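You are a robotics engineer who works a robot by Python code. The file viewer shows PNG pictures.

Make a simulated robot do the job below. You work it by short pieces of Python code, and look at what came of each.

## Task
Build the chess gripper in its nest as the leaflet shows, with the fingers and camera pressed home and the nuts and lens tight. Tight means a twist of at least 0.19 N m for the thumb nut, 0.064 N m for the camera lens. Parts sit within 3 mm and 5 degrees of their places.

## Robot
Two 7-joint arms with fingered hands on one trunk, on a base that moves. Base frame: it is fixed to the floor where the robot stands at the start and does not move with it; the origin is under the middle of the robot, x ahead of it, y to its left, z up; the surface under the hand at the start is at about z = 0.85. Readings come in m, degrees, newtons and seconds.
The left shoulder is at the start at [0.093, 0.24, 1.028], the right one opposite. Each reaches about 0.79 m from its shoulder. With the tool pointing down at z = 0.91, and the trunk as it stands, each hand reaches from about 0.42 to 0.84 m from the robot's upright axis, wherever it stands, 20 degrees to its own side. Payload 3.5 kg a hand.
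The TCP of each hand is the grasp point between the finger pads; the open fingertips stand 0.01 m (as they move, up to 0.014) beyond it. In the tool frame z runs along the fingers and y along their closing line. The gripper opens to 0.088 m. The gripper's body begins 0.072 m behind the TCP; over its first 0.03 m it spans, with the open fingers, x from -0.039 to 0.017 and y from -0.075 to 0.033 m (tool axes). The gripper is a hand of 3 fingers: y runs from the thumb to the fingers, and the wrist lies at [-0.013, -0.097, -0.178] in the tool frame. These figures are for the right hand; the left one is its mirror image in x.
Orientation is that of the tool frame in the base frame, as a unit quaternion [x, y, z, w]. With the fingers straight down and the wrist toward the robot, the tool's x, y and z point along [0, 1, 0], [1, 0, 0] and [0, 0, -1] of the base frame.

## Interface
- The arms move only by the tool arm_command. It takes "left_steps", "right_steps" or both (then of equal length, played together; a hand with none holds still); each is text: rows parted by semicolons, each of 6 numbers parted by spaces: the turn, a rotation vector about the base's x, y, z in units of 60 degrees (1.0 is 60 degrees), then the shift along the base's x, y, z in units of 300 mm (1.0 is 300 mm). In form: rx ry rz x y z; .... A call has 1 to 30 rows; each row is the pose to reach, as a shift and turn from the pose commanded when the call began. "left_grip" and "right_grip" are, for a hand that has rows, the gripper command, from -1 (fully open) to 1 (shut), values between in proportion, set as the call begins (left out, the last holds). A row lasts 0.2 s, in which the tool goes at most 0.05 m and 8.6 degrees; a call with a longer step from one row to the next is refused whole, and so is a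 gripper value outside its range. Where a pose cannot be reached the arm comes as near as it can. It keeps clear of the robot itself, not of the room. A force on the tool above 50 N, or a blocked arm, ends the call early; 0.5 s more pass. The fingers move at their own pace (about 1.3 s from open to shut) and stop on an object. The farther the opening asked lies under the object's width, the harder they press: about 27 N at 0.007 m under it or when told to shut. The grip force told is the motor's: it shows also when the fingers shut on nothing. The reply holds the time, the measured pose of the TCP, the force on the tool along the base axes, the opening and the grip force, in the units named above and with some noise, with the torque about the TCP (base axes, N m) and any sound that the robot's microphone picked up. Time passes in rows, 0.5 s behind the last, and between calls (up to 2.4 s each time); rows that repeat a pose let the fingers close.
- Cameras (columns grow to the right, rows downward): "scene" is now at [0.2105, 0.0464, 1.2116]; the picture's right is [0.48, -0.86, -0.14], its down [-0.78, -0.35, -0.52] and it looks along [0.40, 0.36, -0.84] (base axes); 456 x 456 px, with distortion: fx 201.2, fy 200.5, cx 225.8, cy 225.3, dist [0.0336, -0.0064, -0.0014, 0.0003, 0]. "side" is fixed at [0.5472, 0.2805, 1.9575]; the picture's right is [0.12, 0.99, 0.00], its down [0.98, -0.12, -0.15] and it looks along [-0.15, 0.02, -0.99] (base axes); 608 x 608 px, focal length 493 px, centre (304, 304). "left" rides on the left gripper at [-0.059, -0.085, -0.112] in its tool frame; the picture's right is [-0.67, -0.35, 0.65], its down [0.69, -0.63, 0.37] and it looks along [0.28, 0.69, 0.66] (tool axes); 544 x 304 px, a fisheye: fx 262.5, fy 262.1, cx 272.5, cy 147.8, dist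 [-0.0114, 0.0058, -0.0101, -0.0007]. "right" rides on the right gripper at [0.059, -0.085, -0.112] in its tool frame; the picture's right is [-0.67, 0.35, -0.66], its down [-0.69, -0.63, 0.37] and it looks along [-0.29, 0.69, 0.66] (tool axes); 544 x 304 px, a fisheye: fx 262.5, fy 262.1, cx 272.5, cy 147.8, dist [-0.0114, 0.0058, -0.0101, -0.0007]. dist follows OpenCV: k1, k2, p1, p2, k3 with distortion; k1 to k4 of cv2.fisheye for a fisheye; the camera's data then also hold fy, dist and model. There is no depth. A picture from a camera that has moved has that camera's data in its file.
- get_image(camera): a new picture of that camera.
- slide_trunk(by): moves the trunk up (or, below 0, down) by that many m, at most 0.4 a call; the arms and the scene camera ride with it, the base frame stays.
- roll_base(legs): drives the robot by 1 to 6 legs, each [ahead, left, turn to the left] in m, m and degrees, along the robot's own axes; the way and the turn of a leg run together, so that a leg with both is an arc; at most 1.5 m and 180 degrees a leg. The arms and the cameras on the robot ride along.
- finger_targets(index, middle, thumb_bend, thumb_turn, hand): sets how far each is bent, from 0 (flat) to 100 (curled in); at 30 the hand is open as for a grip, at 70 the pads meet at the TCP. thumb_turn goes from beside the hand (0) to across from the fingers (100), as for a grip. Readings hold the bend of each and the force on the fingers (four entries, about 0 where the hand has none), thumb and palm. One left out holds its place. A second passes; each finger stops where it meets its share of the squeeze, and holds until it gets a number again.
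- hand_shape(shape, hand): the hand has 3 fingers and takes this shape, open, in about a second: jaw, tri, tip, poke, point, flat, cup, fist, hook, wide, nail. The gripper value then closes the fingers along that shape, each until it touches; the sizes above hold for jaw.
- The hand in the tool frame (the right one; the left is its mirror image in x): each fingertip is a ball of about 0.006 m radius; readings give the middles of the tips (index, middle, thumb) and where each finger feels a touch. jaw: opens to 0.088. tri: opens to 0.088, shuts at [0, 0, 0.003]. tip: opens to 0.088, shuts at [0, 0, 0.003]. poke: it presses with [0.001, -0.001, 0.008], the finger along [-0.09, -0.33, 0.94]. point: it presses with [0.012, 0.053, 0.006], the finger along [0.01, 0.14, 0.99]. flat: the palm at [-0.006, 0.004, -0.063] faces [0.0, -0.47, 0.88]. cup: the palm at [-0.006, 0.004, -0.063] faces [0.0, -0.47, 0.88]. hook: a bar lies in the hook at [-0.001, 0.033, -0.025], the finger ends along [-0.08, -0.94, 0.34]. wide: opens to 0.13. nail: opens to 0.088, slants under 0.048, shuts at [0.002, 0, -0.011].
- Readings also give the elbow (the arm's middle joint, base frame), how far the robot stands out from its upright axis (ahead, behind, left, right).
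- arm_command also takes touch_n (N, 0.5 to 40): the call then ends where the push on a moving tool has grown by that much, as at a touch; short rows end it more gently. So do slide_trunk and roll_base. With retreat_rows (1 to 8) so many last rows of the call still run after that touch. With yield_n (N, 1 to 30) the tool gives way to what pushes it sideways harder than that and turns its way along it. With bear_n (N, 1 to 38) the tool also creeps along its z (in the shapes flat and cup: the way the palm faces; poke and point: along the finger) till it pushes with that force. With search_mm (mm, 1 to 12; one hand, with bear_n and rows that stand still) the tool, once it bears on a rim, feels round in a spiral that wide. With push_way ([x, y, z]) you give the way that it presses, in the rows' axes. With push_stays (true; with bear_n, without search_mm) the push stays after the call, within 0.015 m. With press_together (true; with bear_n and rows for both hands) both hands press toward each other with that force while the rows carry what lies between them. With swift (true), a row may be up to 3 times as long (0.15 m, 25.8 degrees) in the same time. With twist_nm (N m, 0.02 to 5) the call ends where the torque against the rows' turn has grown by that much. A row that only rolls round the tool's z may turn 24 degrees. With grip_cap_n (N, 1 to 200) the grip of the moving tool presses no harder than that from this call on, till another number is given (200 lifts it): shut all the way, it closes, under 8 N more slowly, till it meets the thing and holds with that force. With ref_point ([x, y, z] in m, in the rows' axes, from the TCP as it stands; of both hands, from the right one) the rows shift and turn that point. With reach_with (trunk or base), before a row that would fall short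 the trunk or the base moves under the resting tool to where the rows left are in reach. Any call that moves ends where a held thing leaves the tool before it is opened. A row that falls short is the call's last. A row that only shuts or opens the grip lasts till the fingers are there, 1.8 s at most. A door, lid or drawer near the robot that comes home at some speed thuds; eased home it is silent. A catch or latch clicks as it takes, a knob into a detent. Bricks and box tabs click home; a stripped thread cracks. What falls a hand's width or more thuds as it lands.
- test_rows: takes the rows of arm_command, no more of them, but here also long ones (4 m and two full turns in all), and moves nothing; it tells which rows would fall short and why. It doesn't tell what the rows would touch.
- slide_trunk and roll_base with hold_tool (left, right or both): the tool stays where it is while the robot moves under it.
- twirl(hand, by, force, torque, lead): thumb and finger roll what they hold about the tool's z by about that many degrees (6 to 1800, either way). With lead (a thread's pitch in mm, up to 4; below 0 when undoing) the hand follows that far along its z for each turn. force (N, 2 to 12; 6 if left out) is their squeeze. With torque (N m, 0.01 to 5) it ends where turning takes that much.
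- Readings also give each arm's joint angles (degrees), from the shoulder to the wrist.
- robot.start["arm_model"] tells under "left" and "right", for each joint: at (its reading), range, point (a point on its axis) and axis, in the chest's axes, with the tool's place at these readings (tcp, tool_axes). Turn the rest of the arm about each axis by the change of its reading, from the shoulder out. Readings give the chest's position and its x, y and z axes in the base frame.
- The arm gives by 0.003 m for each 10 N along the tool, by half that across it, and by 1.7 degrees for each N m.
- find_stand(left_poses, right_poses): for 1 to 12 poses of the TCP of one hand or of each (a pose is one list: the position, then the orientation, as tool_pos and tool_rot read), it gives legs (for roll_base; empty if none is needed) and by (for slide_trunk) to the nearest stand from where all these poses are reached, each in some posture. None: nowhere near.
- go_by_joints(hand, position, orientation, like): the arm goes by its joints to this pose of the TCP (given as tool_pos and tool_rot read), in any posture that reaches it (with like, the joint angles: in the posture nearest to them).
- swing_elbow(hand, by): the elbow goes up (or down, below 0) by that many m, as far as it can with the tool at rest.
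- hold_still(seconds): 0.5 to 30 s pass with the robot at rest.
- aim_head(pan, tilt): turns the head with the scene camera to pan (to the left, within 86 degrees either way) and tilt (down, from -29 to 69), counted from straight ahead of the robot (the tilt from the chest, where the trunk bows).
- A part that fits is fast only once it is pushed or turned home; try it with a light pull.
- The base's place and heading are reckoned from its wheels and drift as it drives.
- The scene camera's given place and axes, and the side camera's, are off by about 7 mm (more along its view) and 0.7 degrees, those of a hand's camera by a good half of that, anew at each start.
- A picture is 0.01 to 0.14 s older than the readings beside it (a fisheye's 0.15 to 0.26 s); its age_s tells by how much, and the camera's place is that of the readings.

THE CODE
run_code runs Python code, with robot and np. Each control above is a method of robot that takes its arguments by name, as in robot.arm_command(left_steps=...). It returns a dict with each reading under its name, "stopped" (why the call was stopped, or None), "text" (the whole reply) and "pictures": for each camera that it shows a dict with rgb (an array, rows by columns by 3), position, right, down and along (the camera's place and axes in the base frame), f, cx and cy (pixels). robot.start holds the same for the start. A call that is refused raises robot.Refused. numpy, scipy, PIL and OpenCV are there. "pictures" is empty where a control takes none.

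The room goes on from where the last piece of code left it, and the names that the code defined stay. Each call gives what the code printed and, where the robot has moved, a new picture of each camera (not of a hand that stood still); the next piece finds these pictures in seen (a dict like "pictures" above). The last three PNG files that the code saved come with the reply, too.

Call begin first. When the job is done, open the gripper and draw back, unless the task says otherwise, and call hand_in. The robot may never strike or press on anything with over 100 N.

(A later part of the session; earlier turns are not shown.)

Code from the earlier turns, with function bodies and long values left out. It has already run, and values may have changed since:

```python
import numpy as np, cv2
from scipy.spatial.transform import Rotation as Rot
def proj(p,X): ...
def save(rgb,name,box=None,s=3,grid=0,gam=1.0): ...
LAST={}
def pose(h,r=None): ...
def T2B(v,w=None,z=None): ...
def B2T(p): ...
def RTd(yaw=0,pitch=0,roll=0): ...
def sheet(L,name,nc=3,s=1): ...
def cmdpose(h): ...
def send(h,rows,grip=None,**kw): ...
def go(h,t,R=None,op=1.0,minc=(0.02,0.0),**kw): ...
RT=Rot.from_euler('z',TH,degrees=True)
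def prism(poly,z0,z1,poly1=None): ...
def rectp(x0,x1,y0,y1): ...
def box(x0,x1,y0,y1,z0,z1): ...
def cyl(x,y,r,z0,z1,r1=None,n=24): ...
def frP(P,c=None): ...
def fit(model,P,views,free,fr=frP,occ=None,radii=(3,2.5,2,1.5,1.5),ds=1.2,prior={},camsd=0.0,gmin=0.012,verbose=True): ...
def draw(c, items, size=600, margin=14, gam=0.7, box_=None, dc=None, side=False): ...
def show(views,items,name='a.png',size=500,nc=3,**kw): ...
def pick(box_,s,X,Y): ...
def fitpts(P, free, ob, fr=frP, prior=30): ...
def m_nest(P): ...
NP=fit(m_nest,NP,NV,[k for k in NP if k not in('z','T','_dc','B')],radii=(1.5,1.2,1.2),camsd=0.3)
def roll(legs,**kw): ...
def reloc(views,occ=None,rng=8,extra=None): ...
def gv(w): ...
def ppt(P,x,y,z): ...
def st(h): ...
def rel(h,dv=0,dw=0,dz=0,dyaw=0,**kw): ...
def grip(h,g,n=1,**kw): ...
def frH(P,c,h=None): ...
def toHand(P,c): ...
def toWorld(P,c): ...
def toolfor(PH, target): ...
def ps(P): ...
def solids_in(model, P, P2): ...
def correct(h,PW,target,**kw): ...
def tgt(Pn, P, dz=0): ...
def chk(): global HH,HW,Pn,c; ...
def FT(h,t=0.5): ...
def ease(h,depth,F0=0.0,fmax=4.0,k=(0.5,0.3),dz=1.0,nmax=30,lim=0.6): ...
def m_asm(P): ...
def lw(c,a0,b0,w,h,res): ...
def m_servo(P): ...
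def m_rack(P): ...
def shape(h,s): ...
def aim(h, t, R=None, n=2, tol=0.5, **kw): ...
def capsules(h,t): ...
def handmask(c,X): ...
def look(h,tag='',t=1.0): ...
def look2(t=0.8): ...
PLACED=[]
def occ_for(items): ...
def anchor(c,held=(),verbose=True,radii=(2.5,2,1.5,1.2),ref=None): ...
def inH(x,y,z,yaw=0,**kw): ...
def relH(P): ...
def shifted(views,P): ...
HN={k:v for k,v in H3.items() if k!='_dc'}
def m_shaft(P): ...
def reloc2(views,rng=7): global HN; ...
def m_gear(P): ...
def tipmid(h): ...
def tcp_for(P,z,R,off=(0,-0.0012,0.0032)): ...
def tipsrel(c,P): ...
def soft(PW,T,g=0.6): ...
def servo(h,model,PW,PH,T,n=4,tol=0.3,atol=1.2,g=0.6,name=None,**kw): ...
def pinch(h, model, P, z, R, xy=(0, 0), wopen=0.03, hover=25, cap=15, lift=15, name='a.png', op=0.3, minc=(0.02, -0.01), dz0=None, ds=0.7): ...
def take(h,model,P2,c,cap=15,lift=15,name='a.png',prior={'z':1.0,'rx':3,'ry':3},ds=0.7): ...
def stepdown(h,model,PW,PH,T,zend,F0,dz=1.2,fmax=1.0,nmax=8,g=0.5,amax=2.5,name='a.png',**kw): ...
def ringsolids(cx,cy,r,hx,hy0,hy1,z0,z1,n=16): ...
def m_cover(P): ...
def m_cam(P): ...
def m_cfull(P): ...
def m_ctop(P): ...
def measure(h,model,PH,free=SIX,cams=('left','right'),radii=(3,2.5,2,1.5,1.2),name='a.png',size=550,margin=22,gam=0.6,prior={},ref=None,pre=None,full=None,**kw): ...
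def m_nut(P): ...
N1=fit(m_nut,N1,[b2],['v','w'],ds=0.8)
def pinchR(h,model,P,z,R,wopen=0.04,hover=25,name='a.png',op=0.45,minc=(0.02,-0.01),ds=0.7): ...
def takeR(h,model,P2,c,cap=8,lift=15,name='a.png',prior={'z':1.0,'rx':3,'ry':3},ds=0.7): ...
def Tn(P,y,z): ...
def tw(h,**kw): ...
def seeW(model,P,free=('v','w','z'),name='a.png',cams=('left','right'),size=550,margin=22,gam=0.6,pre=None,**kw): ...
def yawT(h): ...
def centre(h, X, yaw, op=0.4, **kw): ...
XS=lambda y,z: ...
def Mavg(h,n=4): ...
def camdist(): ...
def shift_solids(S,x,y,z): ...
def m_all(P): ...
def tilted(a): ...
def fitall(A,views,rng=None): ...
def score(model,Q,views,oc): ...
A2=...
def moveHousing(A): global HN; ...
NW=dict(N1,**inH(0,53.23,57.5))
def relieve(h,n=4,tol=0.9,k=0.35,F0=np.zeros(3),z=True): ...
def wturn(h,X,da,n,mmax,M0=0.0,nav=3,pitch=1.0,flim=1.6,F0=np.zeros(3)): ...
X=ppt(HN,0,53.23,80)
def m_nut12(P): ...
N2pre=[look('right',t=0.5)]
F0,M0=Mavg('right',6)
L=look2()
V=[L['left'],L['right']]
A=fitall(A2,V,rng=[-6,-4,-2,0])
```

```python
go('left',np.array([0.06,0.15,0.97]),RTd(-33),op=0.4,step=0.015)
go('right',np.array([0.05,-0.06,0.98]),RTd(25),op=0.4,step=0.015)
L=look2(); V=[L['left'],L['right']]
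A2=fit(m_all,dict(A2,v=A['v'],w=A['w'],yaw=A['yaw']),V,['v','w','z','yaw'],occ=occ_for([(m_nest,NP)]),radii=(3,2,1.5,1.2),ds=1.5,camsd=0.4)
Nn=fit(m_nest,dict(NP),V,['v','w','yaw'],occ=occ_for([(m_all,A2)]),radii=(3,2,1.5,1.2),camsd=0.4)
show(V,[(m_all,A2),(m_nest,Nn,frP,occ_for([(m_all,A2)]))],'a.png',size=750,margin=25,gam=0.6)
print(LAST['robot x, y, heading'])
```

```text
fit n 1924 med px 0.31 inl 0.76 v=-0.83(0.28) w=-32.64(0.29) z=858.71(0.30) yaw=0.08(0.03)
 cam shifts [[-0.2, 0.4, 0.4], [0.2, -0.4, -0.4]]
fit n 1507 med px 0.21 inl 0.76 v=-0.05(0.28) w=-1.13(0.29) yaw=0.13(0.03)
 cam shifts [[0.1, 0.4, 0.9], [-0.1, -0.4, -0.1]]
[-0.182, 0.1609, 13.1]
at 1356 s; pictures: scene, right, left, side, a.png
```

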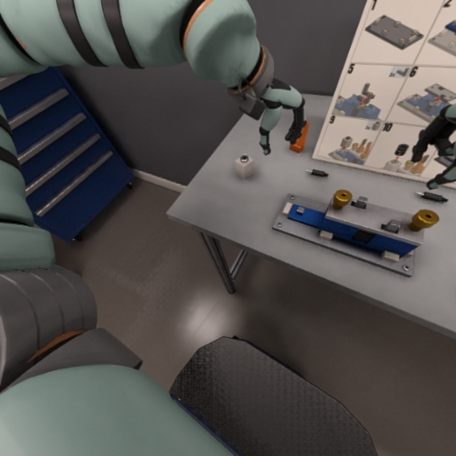

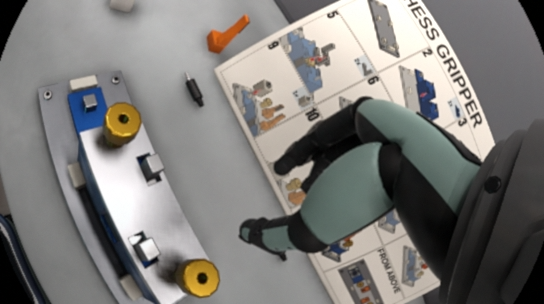

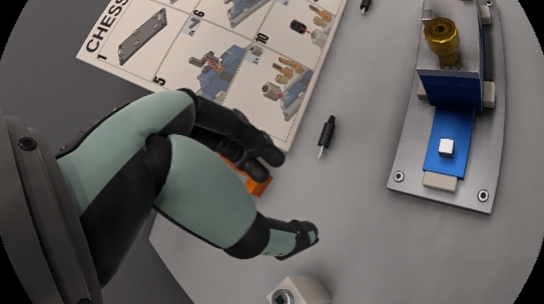

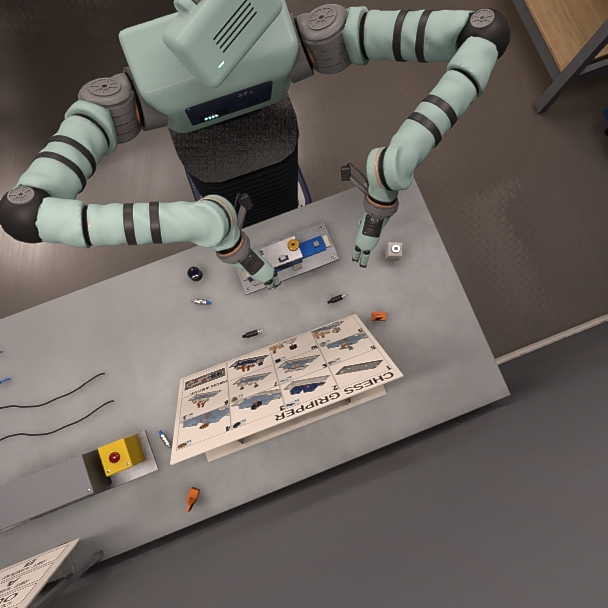

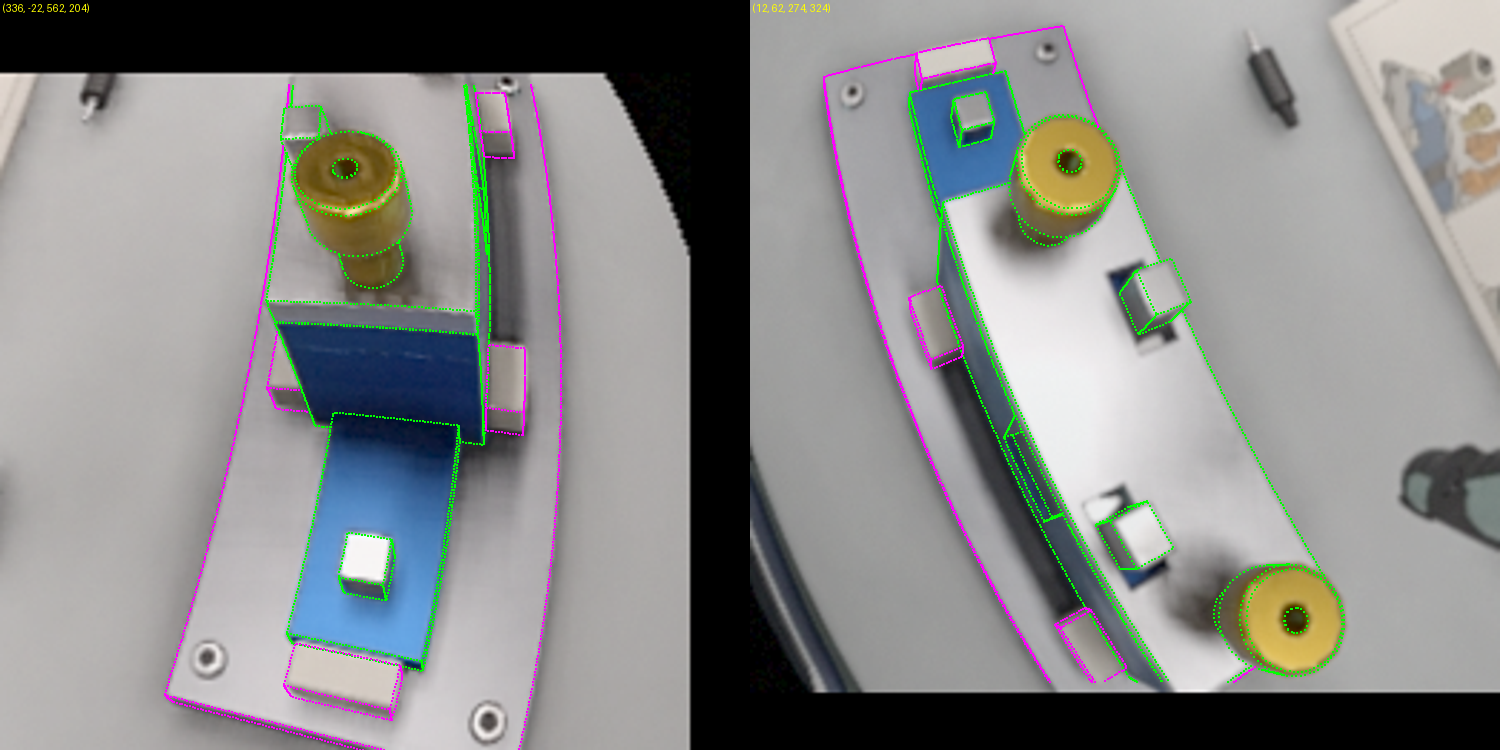

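```python
NWold=dict(NW)
moveHousing(A2); NP.update(v=Nn['v'],w=Nn['w'],yaw=Nn['yaw']); NW=dict(N1,**inH(0,53.23,57.5)); X=ppt(HN,0,53.23,80)
go('left',np.array([0.07,0.19,0.98]),RTd(-25),op=0.4,step=0.02)
def centreOn(h,NW,z,yaw,tol=0.45,n=4,model=None,off=(0,0)):
    for i in range(n):
        c=look(h); Q=fit(model or m_nut,NW,[c],['v','w','z'],radii=(2.5,2,1.5,1.2),ds=0.7,prior={'z':0.3},verbose=False); Q.pop('_dc')
        t=tipsrel(c,dict(Q,yaw=0)); m=(t[0]+t[2])/2; print(t[[0,2]].tolist(),m)
        e=np.array([off[0],off[1],z])-m
        if (np.abs(e[:2]).max()<tol and abs(e[2])<1) or i==n-1: break
        rel(h,*(0.6*e))
    return c,Q
def nutang(c,Q):
    best=[]
    for a in np.arange(0,30,2.5):
        P=fit(m_nut12,dict(Q,yaw=a,R=12.3),[c],['v','w','z'],radii=(1.5,1.2),ds=0.5,verbose=False,prior={'z':1}); P.pop('_dc')
        best.append((score(m_nut12,P,[c],None),a,P))
    print([(a,round(s*1000,1)) for s,a,P in best]); P=max(best,key=lambda x:x[0])[2]
    P=fit(m_nut12,P,[c],['v','w','z','yaw'],radii=(1.5,1.2,1.0),ds=0.5,prior={'z':1}); P.pop('_dc'); return P
go('right',ppt(HN,0,53.23,57.5+24+32),RTd(25),op=0.4,step=0.015)
r=centre('right',ppt(HN,0,53.23,57.5+24),25,touch_n=2)
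c,Q=centreOn('right',NW,23.3,25)
Pa=nutang(N2pre[0],NWold); Pb=nutang(c,Q)
sheet([draw(N2pre[0],[(m_nut12,Pa)],600,gam=0.6,side=True),draw(c,[(m_nut12,Pb)],600,gam=0.6,side=True)],'a.png',2)
```

```text
[[22.8, 10.9, 24.7], [-23.2, -9.4, 23.9]] [-0.2   0.75 24.3 ]
[[23.6, 9.6, 23.4], [-22.4, -10.7, 22.7]] [ 0.6  -0.55 23.05]
[[23.6, 9.6, 23.4], [-22.5, -10.7, 22.7]] [ 0.55 -0.55 23.05]
[[22.2, 11.0, 25.1], [-23.8, -9.4, 24.3]] [-0.8  0.8 24.7]
[(np.float64(0.0), np.float64(64.1)), (np.float64(2.5), np.float64(63.7)), (np.float64(5.0), np.float64(64.3)), (np.float64(7.5), np.float64(64.7)), (np.float64(10.0), np.float64(64.7)), (np.float64(12.5), np.float64(65.3)), (np.float64(15.0), np.float64(64.4)), (np.float64(17.5), np.float64(64.6)), (np.float64(20.0), np.float64(64.8)), (np.float64(22.5), np.float64(64.0)), (np.float64(25.0), np.float64(64.3)), (np.float64(27.5), np.float64(63.7))]
fit n 359 med px 0.22 inl 0.83 v=0.30(0.37) w=21.14(0.06) z=915.66(0.39) yaw=7.51(1.27)
[(np.float64(0.0), np.float64(62.3)), (np.float64(2.5), np.float64(62.8)), (np.float64(5.0), np.float64(63.2)), (np.float64(7.5), np.float64(63.9)), (np.float64(10.0), np.float64(63.6)), (np.float64(12.5), np.float64(63.7)), (np.float64(15.0), np.float64(63.6)), (np.float64(17.5), np.float64(63.4)), (np.float64(20.0), np.float64(63.6)), (np.float64(22.5), np.float64(63.3)), (np.float64(25.0), np.float64(63.5)), (np.float64(27.5), np.float64(62.2))]
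fit n 341 med px 0.25 inl 0.84 v=0.66(0.48) w=20.10(0.06) z=915.84(0.50) yaw=5.55(1.25)
at 1366 s; pictures: scene, right, left, side, a.png
```

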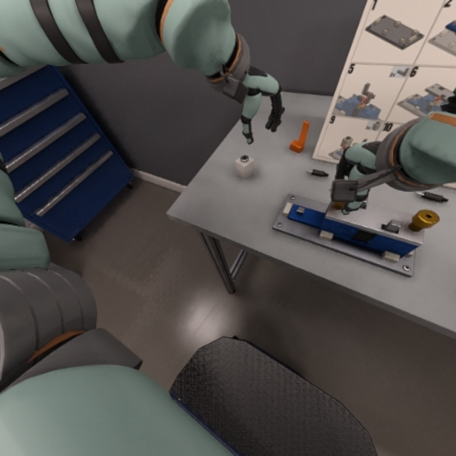

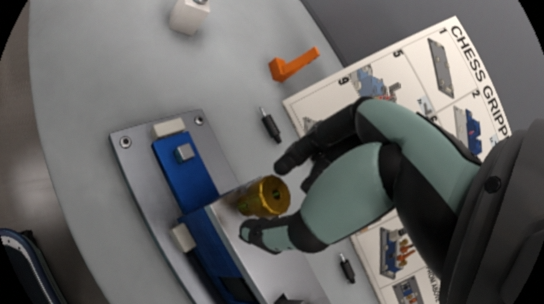

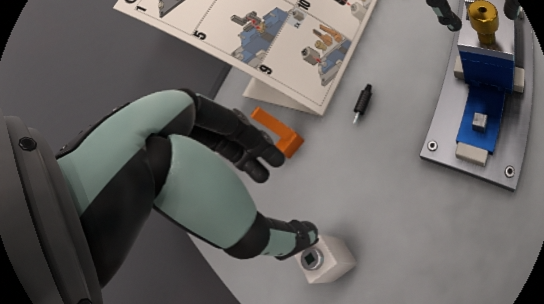

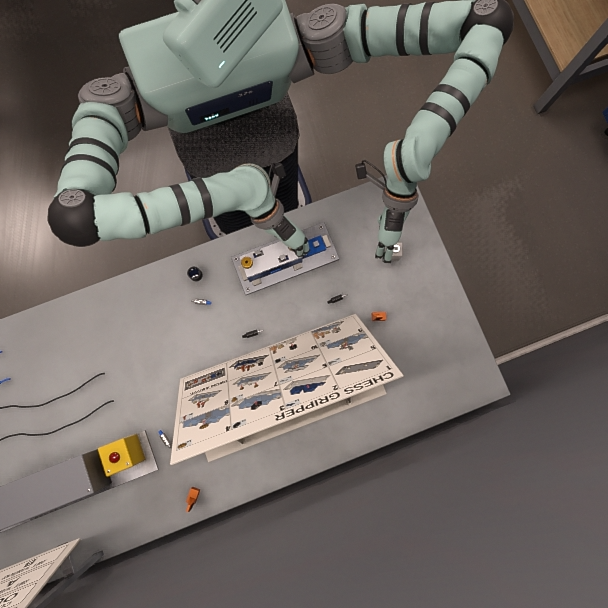

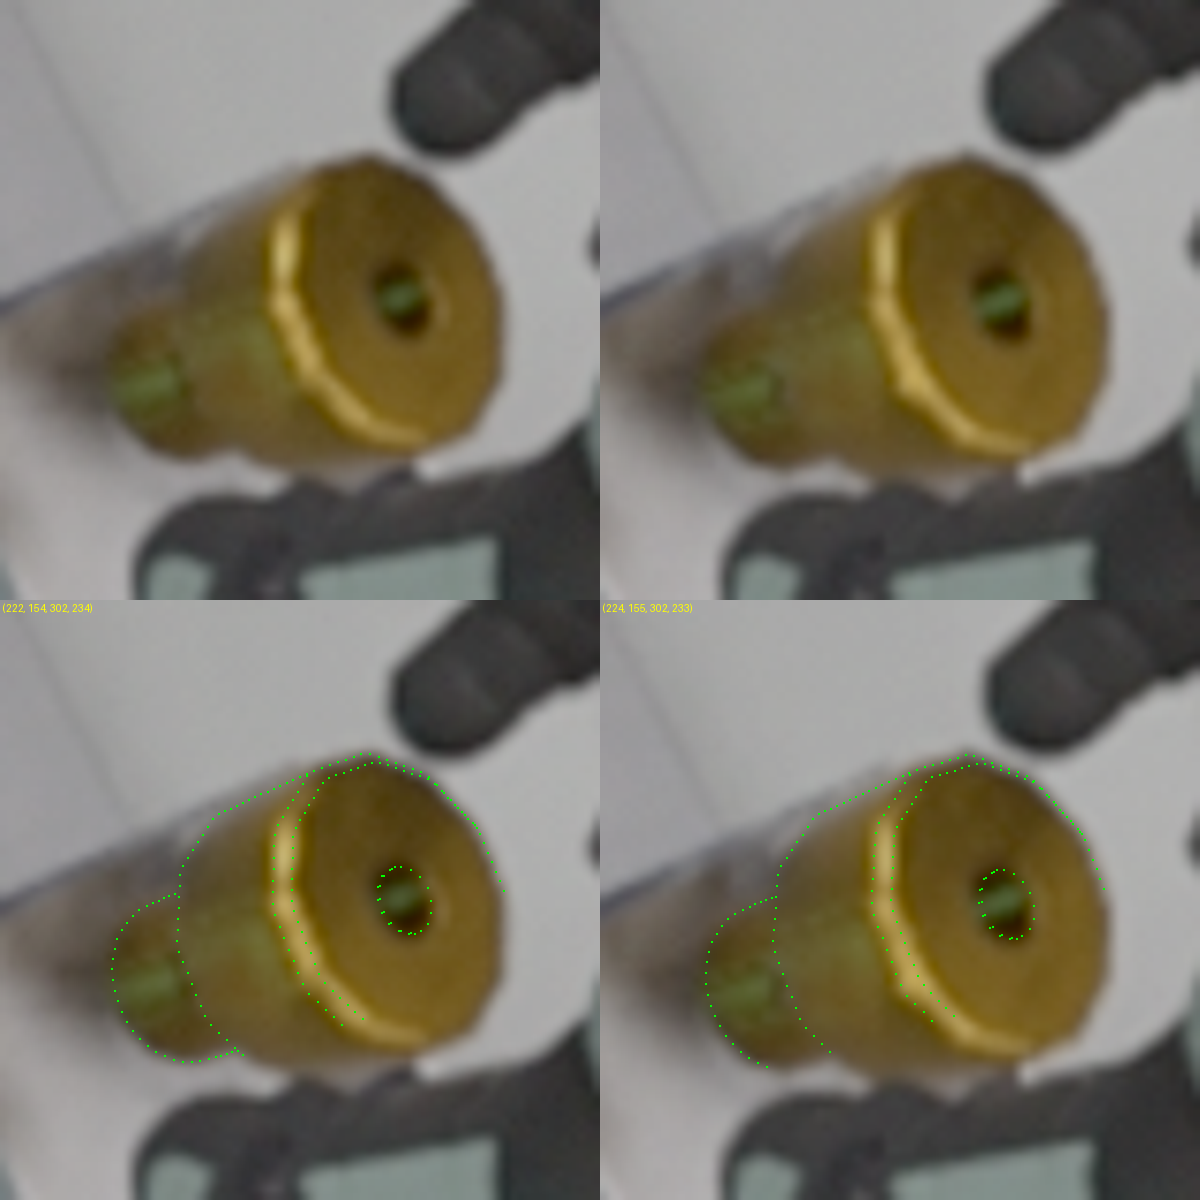

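```python
rel('right',dv=0.5,dw=-0.5,dz=-0.7)
c,Q=centreOn('right',NW,23.3,25,tol=0.5,n=3)
grip('right',gv(0.029)); grip('right',1.0,grip_cap_n=8)
grip('right',1.0,grip_cap_n=18); F,M=Mavg('right',2); print(F,M)
def quick(h,X,deg,da,**kw):
    p,R=cmdpose(h); o=T2B(X); o[2]=p[2]; rows=[]
    for a in np.arange(da,abs(deg)+1e-6,da)*np.sign(deg):
        D=Rot.from_euler('z',-a,degrees=True); rows.append(np.r_[0,0,-a/60,(o+D.apply(p-o)-p)/0.3])
    r=send(h,rows,None,**kw); print('yaw %.1f'%yawT(h),'M',RT.inv().apply(r[h+'_moment']).round(3),'F',RT.inv().apply(r[h+'_contact_force']).round(1),r[h+'_finger forces'],r['stopped']); return r
if np.abs(F).max()<3:
    Xq=B2T(pose('right')[0])
    r=quick('right',Xq,24,2,twist_nm=0.25-min(M[2],0))
    r=quick('right',Xq,-6,3)
grip('right',gv(0.038),grip_cap_n=8)
```

```text
[[23.4, 10.2, 23.4], [-22.6, -10.2, 22.7]] [ 0.4   0.   23.05]
right T [  0.9  20.6 942. ] F [ 0.1 -0.4  0.1] M [-0.02 -0.    0.01] w 0.0277 gf 0.0 ff [0.0, 0.0, 0.0, 0.0, 0.0, 0.1] tips [[-0.4, 20.7, 3.8], [-7.8, -3.1, -39.2], [0.0, -21.4, 2.0]]
right T [  0.9  20.6 941.9] F [ 0.  -0.1 -0.1] M [-0.02  0.04 -0.02] w 0.0211 gf 7.5 ff [6.9, 0.1, 0.1, 0.0, 6.6, 0.0] tips [[0.2, 15.1, 3.1], [-7.1, -2.8, -46.9], [0.1, -17.9, 2.3]]
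right T [  0.8  20.5 941.9] F [ 0.  -0.9  0.2] M [-0.01  0.   -0.01] w 0.0187 gf 18.3 ff [16.1, 0.0, 0.1, 0.1, 16.0, 0.1] tips [[0.2, 15.1, 3.1], [-6.9, -2.3, -48.7], [0.8, -15.6, 2.4]]
[ 0.3356 -0.0598 -0.04  ] [ 0.0108 -0.0182 -0.02  ]
yaw 1.0 M [ 0.014 -0.024  0.03 ] F [ 0.3 -2.1  0.5] [16.8, 0.1, 0.0, 0.1, 17.3, 0.0] None
yaw 7.0 M [-0.005 -0.019  0.16 ] F [ 3.  -1.4  1.8] [18.1, 0.0, 0.0, 0.0, 16.6, 0.0] None
right T [ -0.4  21.1 942.4] F [ 0.2 -0.4 -0.3] M [-0.03 -0.02 -0.02] w 0.0382 gf 0.0 ff [0.0, 0.0, 0.1, 0.0, 0.0, 0.0] tips [[-0.3, 25.2, 2.8], [-7.2, -3.3, -39.9], [-0.8, -26.2, 2.2]]
at 1379 s; pictures: scene, right, side
```

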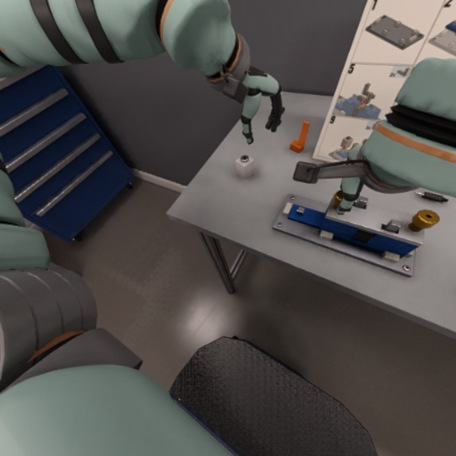

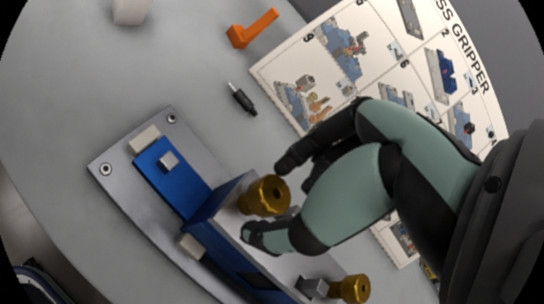

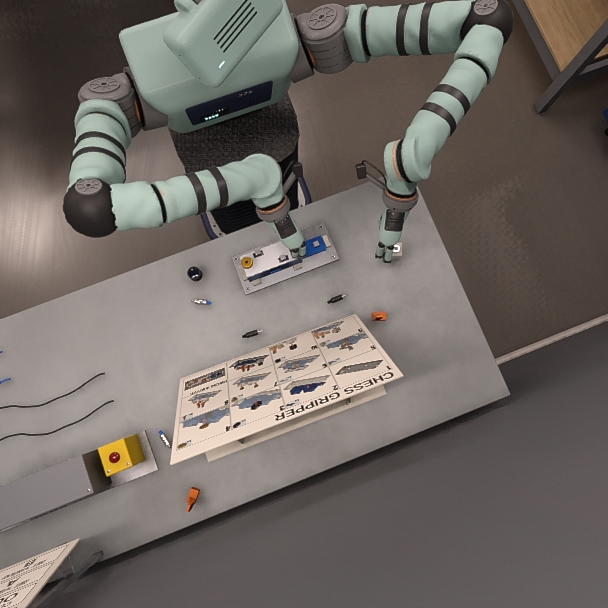

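```python
r=centre('right',ppt(HN,0.8,53.23,57.5+23.5),25)
c2,Q=centreOn('right',NW,23.3,25,tol=0.6,n=3)
Pc=nutang(c2,Q)
sheet([draw(c,[(m_nut12,Pb)],600,gam=0.6,side=True),draw(c2,[(m_nut12,Pc)],600,gam=0.6,side=True)],'a.png',2)
```

```text
[[24.0, 10.7, 24.7], [-22.3, -11.6, 25.3]] [ 0.85 -0.45 25.  ]
[[23.3, 11.5, 22.9], [-23.0, -10.8, 23.5]] [ 0.15  0.35 23.2 ]
[(np.float64(0.0), np.float64(68.0)), (np.float64(2.5), np.float64(68.1)), (np.float64(5.0), np.float64(68.0)), (np.float64(7.5), np.float64(68.0)), (np.float64(10.0), np.float64(67.8)), (np.float64(12.5), np.float64(68.3)), (np.float64(15.0), np.float64(68.6)), (np.float64(17.5), np.float64(68.7)), (np.float64(20.0), np.float64(68.3)), (np.float64(22.5), np.float64(67.9)), (np.float64(25.0), np.float64(67.7)), (np.float64(27.5), np.float64(67.7))]
fit n 358 med px 0.31 inl 0.86 v=0.09(0.34) w=20.23(0.07) z=916.05(0.37) yaw=12.35(1.58)
at 1382 s; pictures: scene, right, side, a.png
```

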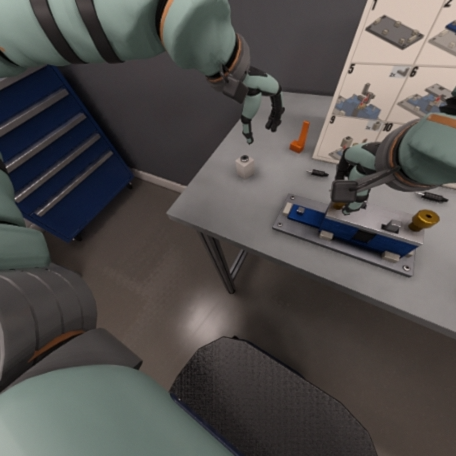

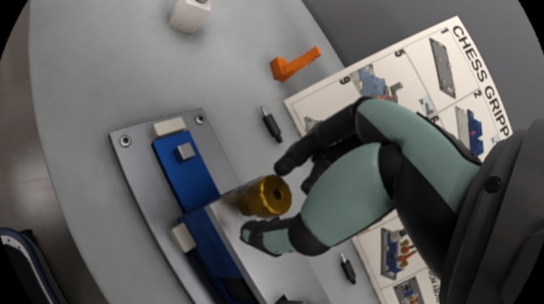

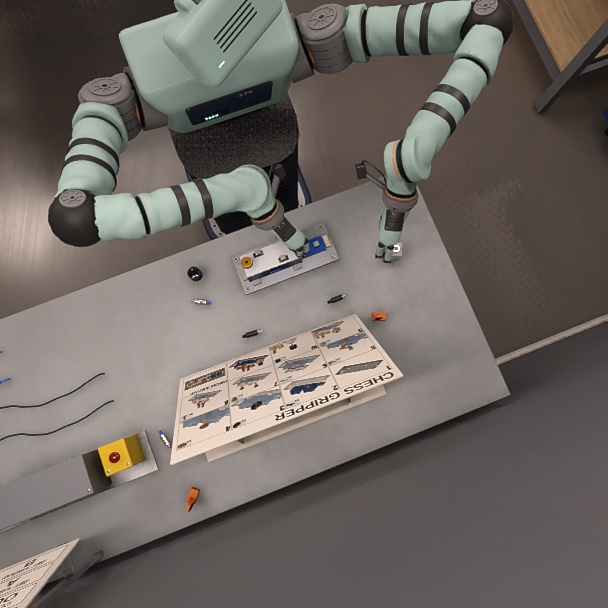

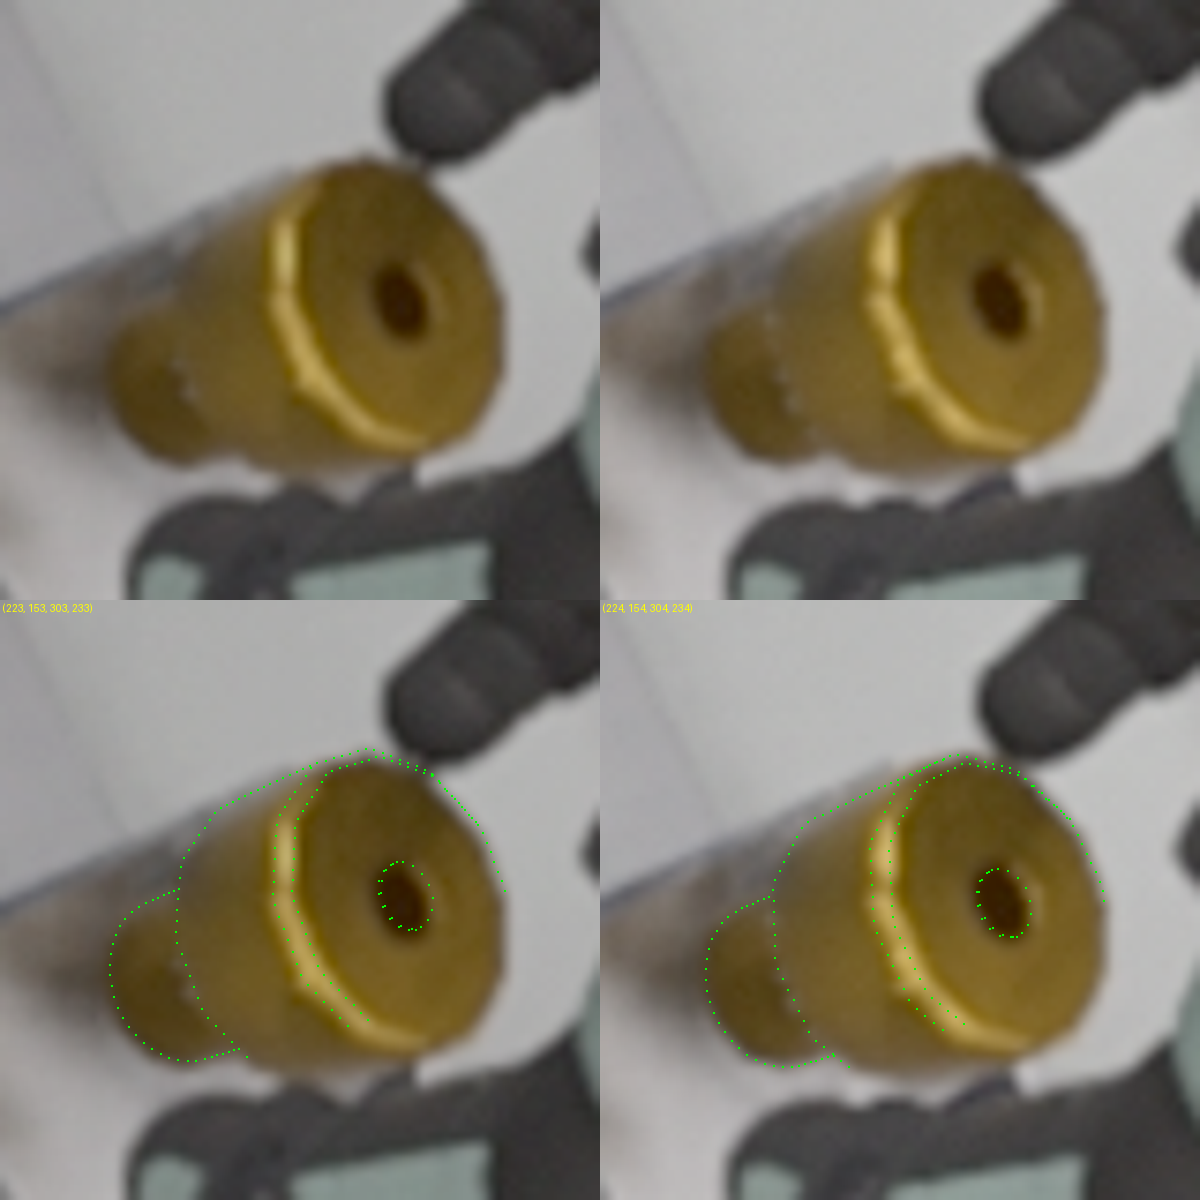

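```python
NUT2=dict(NW); PLACED.append((m_nut,NUT2))
rel('right',dz=35,step=0.008)
go('right',np.array([0.04,-0.07,0.985]),RTd(25),op=0.4,step=0.02)
grip('left',gv(0.012))
FV=[]
FV.append(look('right'))
for t,y in [((0.12,0.20,0.955),-10),((0.17,0.235,0.94),10),((0.25,0.26,0.94),15),((0.19,0.20,0.965),45)]:
    try:
        go('left',np.array(t),RTd(y),op=0.15,step=0.02); FV.append(look('left'))
    except Exception as e: print(t,y,e)
X0=T2B(0.19,0.15,0.88); ims=[]
for c in FV:
    u=proj(c,X0)[0].astype(int); b=(u[0]-60,u[1]-60,u[0]+60,u[1]+60); print(b,B2T(c['position']).round(3))
    ims.append(np.asarray(save(c['rgb'],'b.png',box=b,s=5,gam=0.7,grid=20)))
sheet(ims,'a.png',3)
```

```text
left T [ 69.5 190.7 979.4] F [0.1 0.  0.3] M [-0.06  0.01 -0.01] w 0.0124 gf 0.1 ff [0.0, 0.0, 0.0, 0.0, 0.0, 0.0] tips [[-5.6, 11.4, 3.3], [9.2, 11.6, 2.8], [-0.5, -13.0, 3.1]]
(np.int64(157), np.int64(-33), np.int64(277), np.int64(87)) [-0.066 -0.053  1.096]
(np.int64(267), np.int64(62), np.int64(387), np.int64(182)) [0.03  0.161 1.06 ]
(np.int64(358), np.int64(62), np.int64(478), np.int64(182)) [0.099 0.168 1.044]
(np.int64(453), np.int64(155), np.int64(573), np.int64(275)) [0.185 0.187 1.044]
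(np.int64(347), np.int64(162), np.int64(467), np.int64(282)) [0.171 0.103 1.069]
at 1398 s; pictures: scene, right, left, side, b.png, a.png
```

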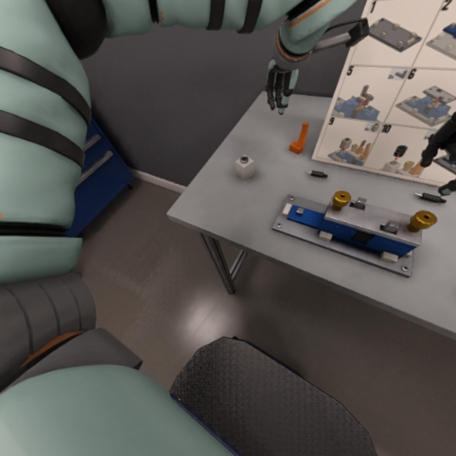

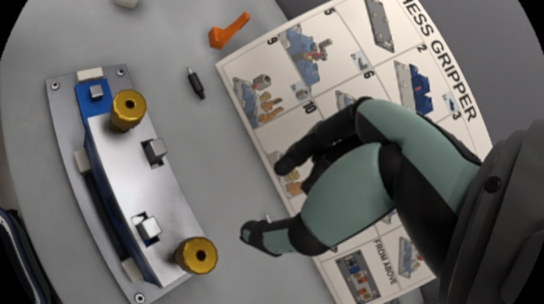

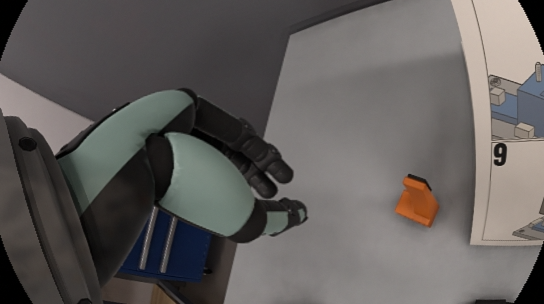

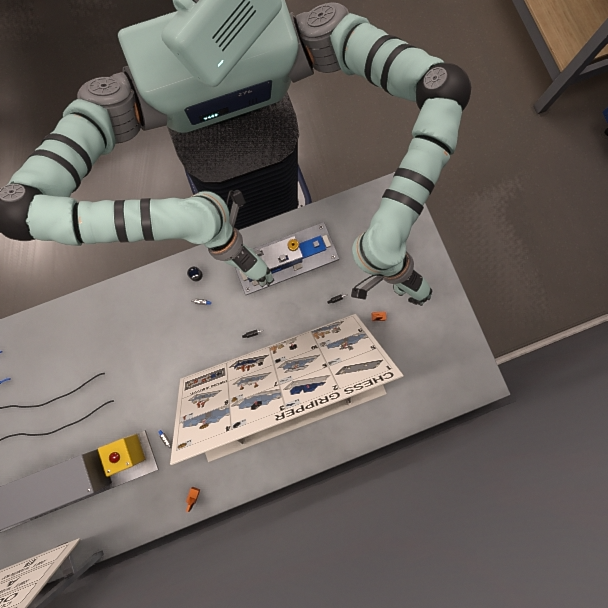

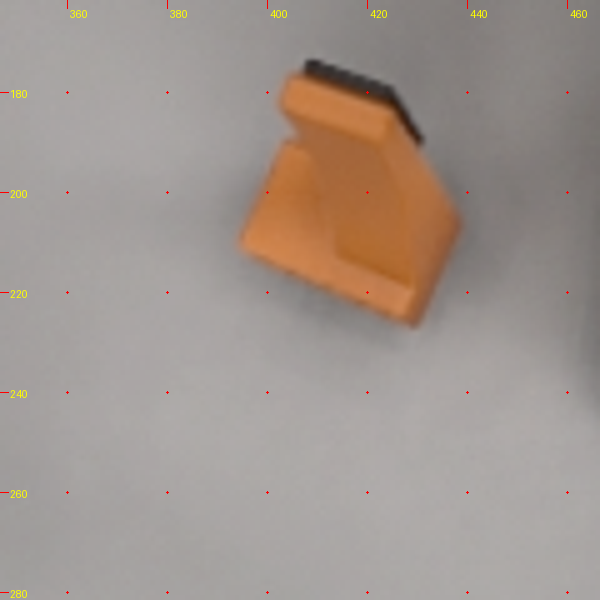

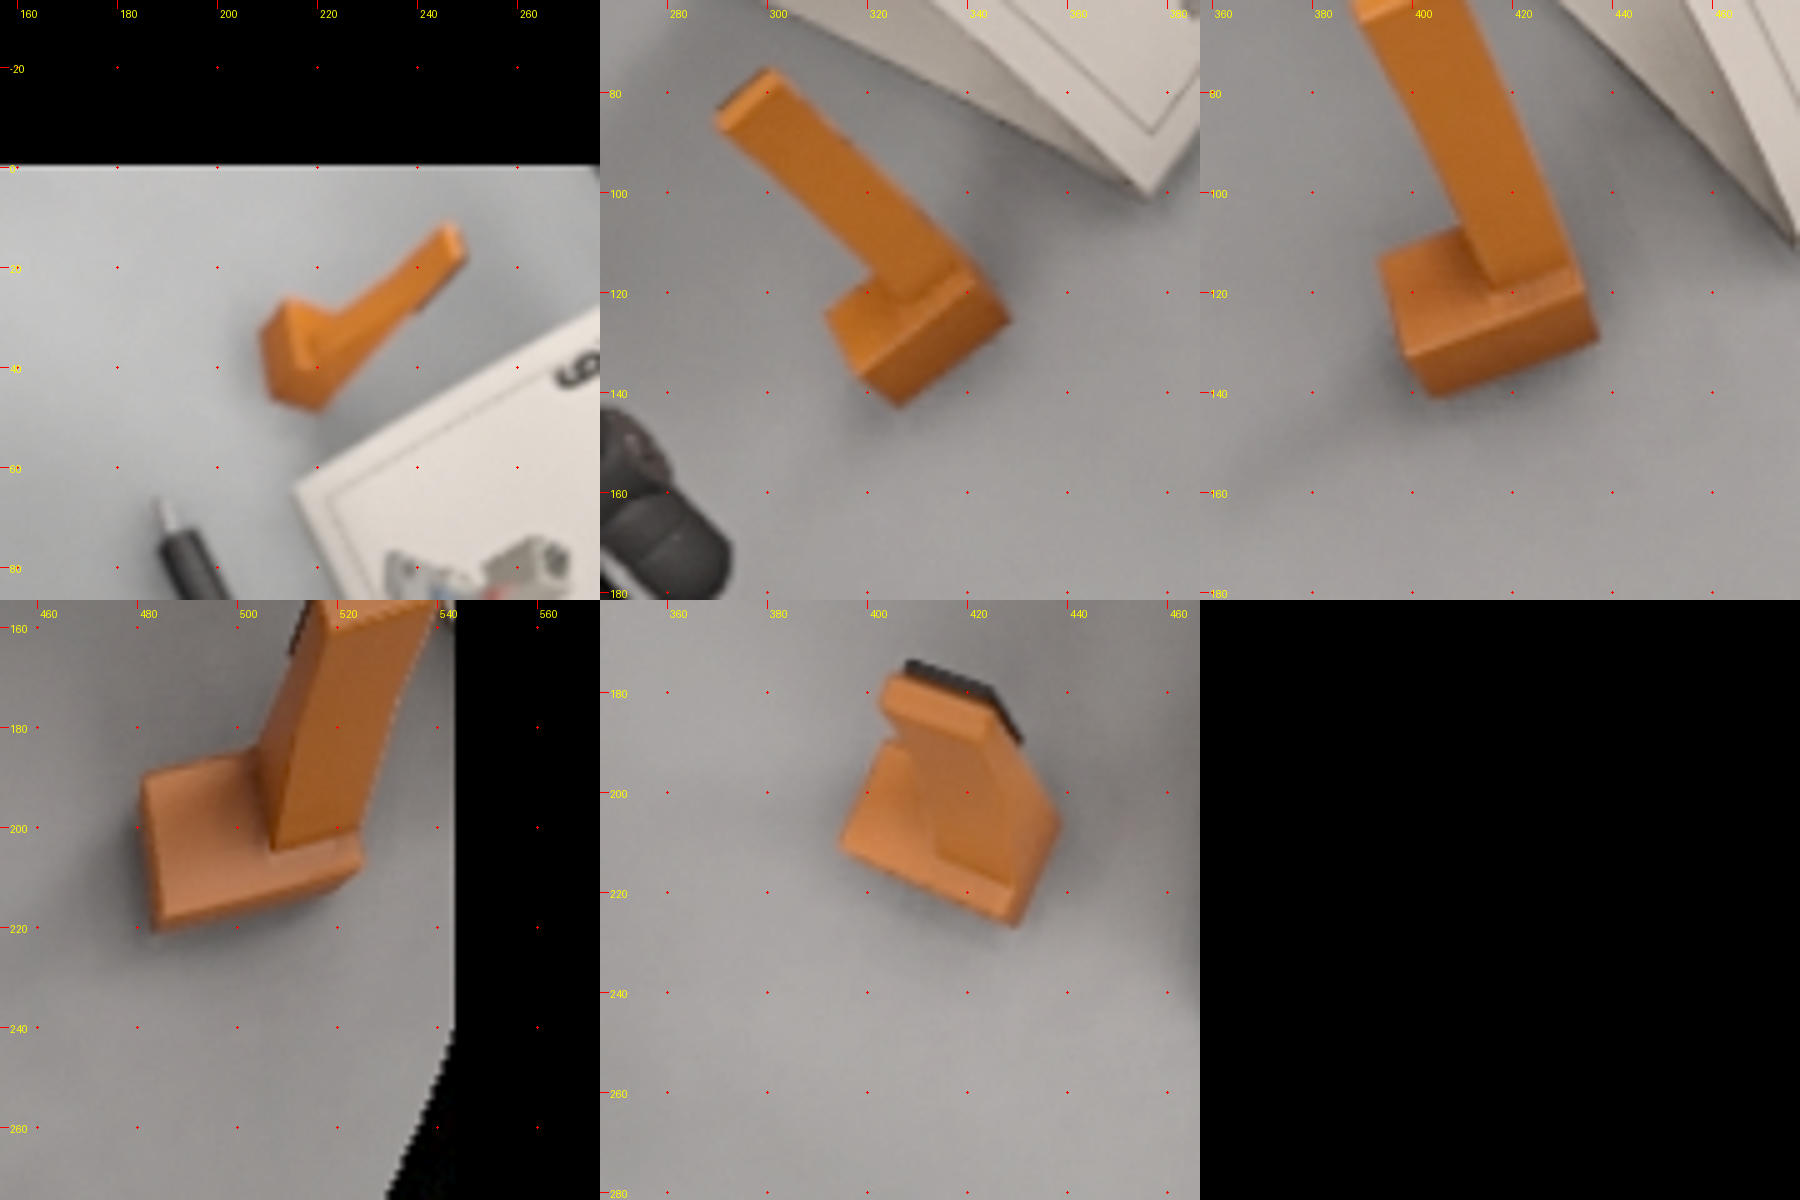

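```python
def m_fing(P):
    A,B,H=P['A'],P['B'],P['H']; y0,y1=P['y0'],P['y1']
    S=[box(-A,A,-B,B,0,H),prism(rectp(P['xb0'],P['xb1'],y0,y1),H,P['TH'],rectp(P['xt0'],P['xt1'],y0,y1))]
    S.append(box(P['xt1'],P['xp'],y0+P['pi'],y1-P['pi'],P['pz'],P['TH']-P['pt']))
    return S
F1=dict(v=190,w=150,z=850,yaw=0,rx=0,ry=0,A=9,B=14,H=15,y0=-14,y1=-2,xb0=-5,xb1=8,xt0=4,xt1=8,xp=10,TH=70,pz=50,pi=0.5,pt=0.5)
bx=[(157,-33),(267,62),(358,62),(453,155),(347,162)]; po=[(0,0),(600,0),(1200,0),(0,600),(600,600)]
def O(i,X,Y,fn): return (FV[i],fn,pick(bx[i],5,X-po[i][0],Y-po[i][1]))
tNL=lambda P:(-P['A'],P['B'],P['H']); tNR=lambda P:(-P['A'],-P['B'],P['H']); tFL=lambda P:(P['A'],P['B'],P['H'])
bNL=lambda P:(-P['A'],P['B'],0); bNR=lambda P:(-P['A'],-P['B'],0); bFR=lambda P:(P['A'],-P['B'],0)
kNL=lambda P:(P['xb0'],P['y1'],P['H']); kNR=lambda P:(P['xb0'],P['y0'],P['H']); kFL=lambda P:(P['xb1'],P['y1'],P['H'])
uNL=lambda P:(P['xt0'],P['y1'],P['TH']); uNR=lambda P:(P['xt0'],P['y0'],P['TH']); uFL=lambda P:(P['xt1'],P['y1'],P['TH']); uFR=lambda P:(P['xt1'],P['y0'],P['TH'])
ob=[O(2,1405,355,tNL),O(2,1583,288,tNR),O(2,1378,262,tFL),O(2,1430,398,bNL),O(2,1600,340,bNR),O(2,1495,292,kNL),O(2,1573,268,kNR),O(2,1360,22,uNL),
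O(3,163,918,tNL),O(3,363,862,tNR),O(3,143,775,tFL),O(3,272,852,kNL),O(3,358,830,kNR),O(3,258,748,kFL),O(3,330,630,uNL),
O(4,838,845,tNL),O(4,1008,915,tNR),O(4,1018,928,bNR),O(4,1062,825,bFR),O(4,880,707,uNL),O(4,985,740,uNR),O(4,892,675,uFL),O(4,995,705,uFR),O(4,993,688,lambda P:(P['xp'],P['y0']+.5,P['TH']-.5)),O(4,1023,742,lambda P:(P['xp'],P['y0']+.5,P['pz'])),
O(1,728,135,uNL),O(1,785,82,uNR),O(1,858,375,tNL),O(1,900,408,bNL),O(1,1012,322,bNR)]
keys=['v','w','yaw','A','B','H','y0','y1','xb0','xb1','xt0','xt1','xp','TH','pz']
F1=fitpts(F1,keys,ob)
F1=fit(m_fing,F1,FV,keys,camsd=0.5,radii=(2.5,2,1.5,1.2,1.0),ds=0.6,prior={k:1.5 for k in keys})
show(FV,[(m_fing,F1)],'a.png',size=600,margin=10)
```

```text
pts 1.4 v=203.9 w=148.8 yaw=-18.1 A=8.9 B=14.9 H=17.6 y0=-14.8 y1=-1.8 xb0=-4.8 xb1=8.6 xt0=5.5 xt1=9.8 xp=11.7 TH=72.2 pz=46.9
fit n 3139 med px 0.16 inl 0.88 v=204.12(0.25) w=148.67(0.23) yaw=-18.53(0.15) A=9.40(0.04) B=14.97(0.05) H=16.42(0.13) y0=-14.88(0.06) y1=-1.56(0.06) xb0=-4.26(0.11) xb1=8.94(0.17) xt0=5.31(0.09) xt1=9.31(0.10) xp=11.51(0.10) TH=72.59(0.17) pz=48.07(0.71)
 cam shifts [[-0.3, 0.4, 0.2], [-0.1, -0.4, 0.1], [-0.2, -0.3, -0.3], [0.4, 0.3, 0.1], [0.1, 0.1, -0.3]]
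at 1398 s; pictures: a.png
```

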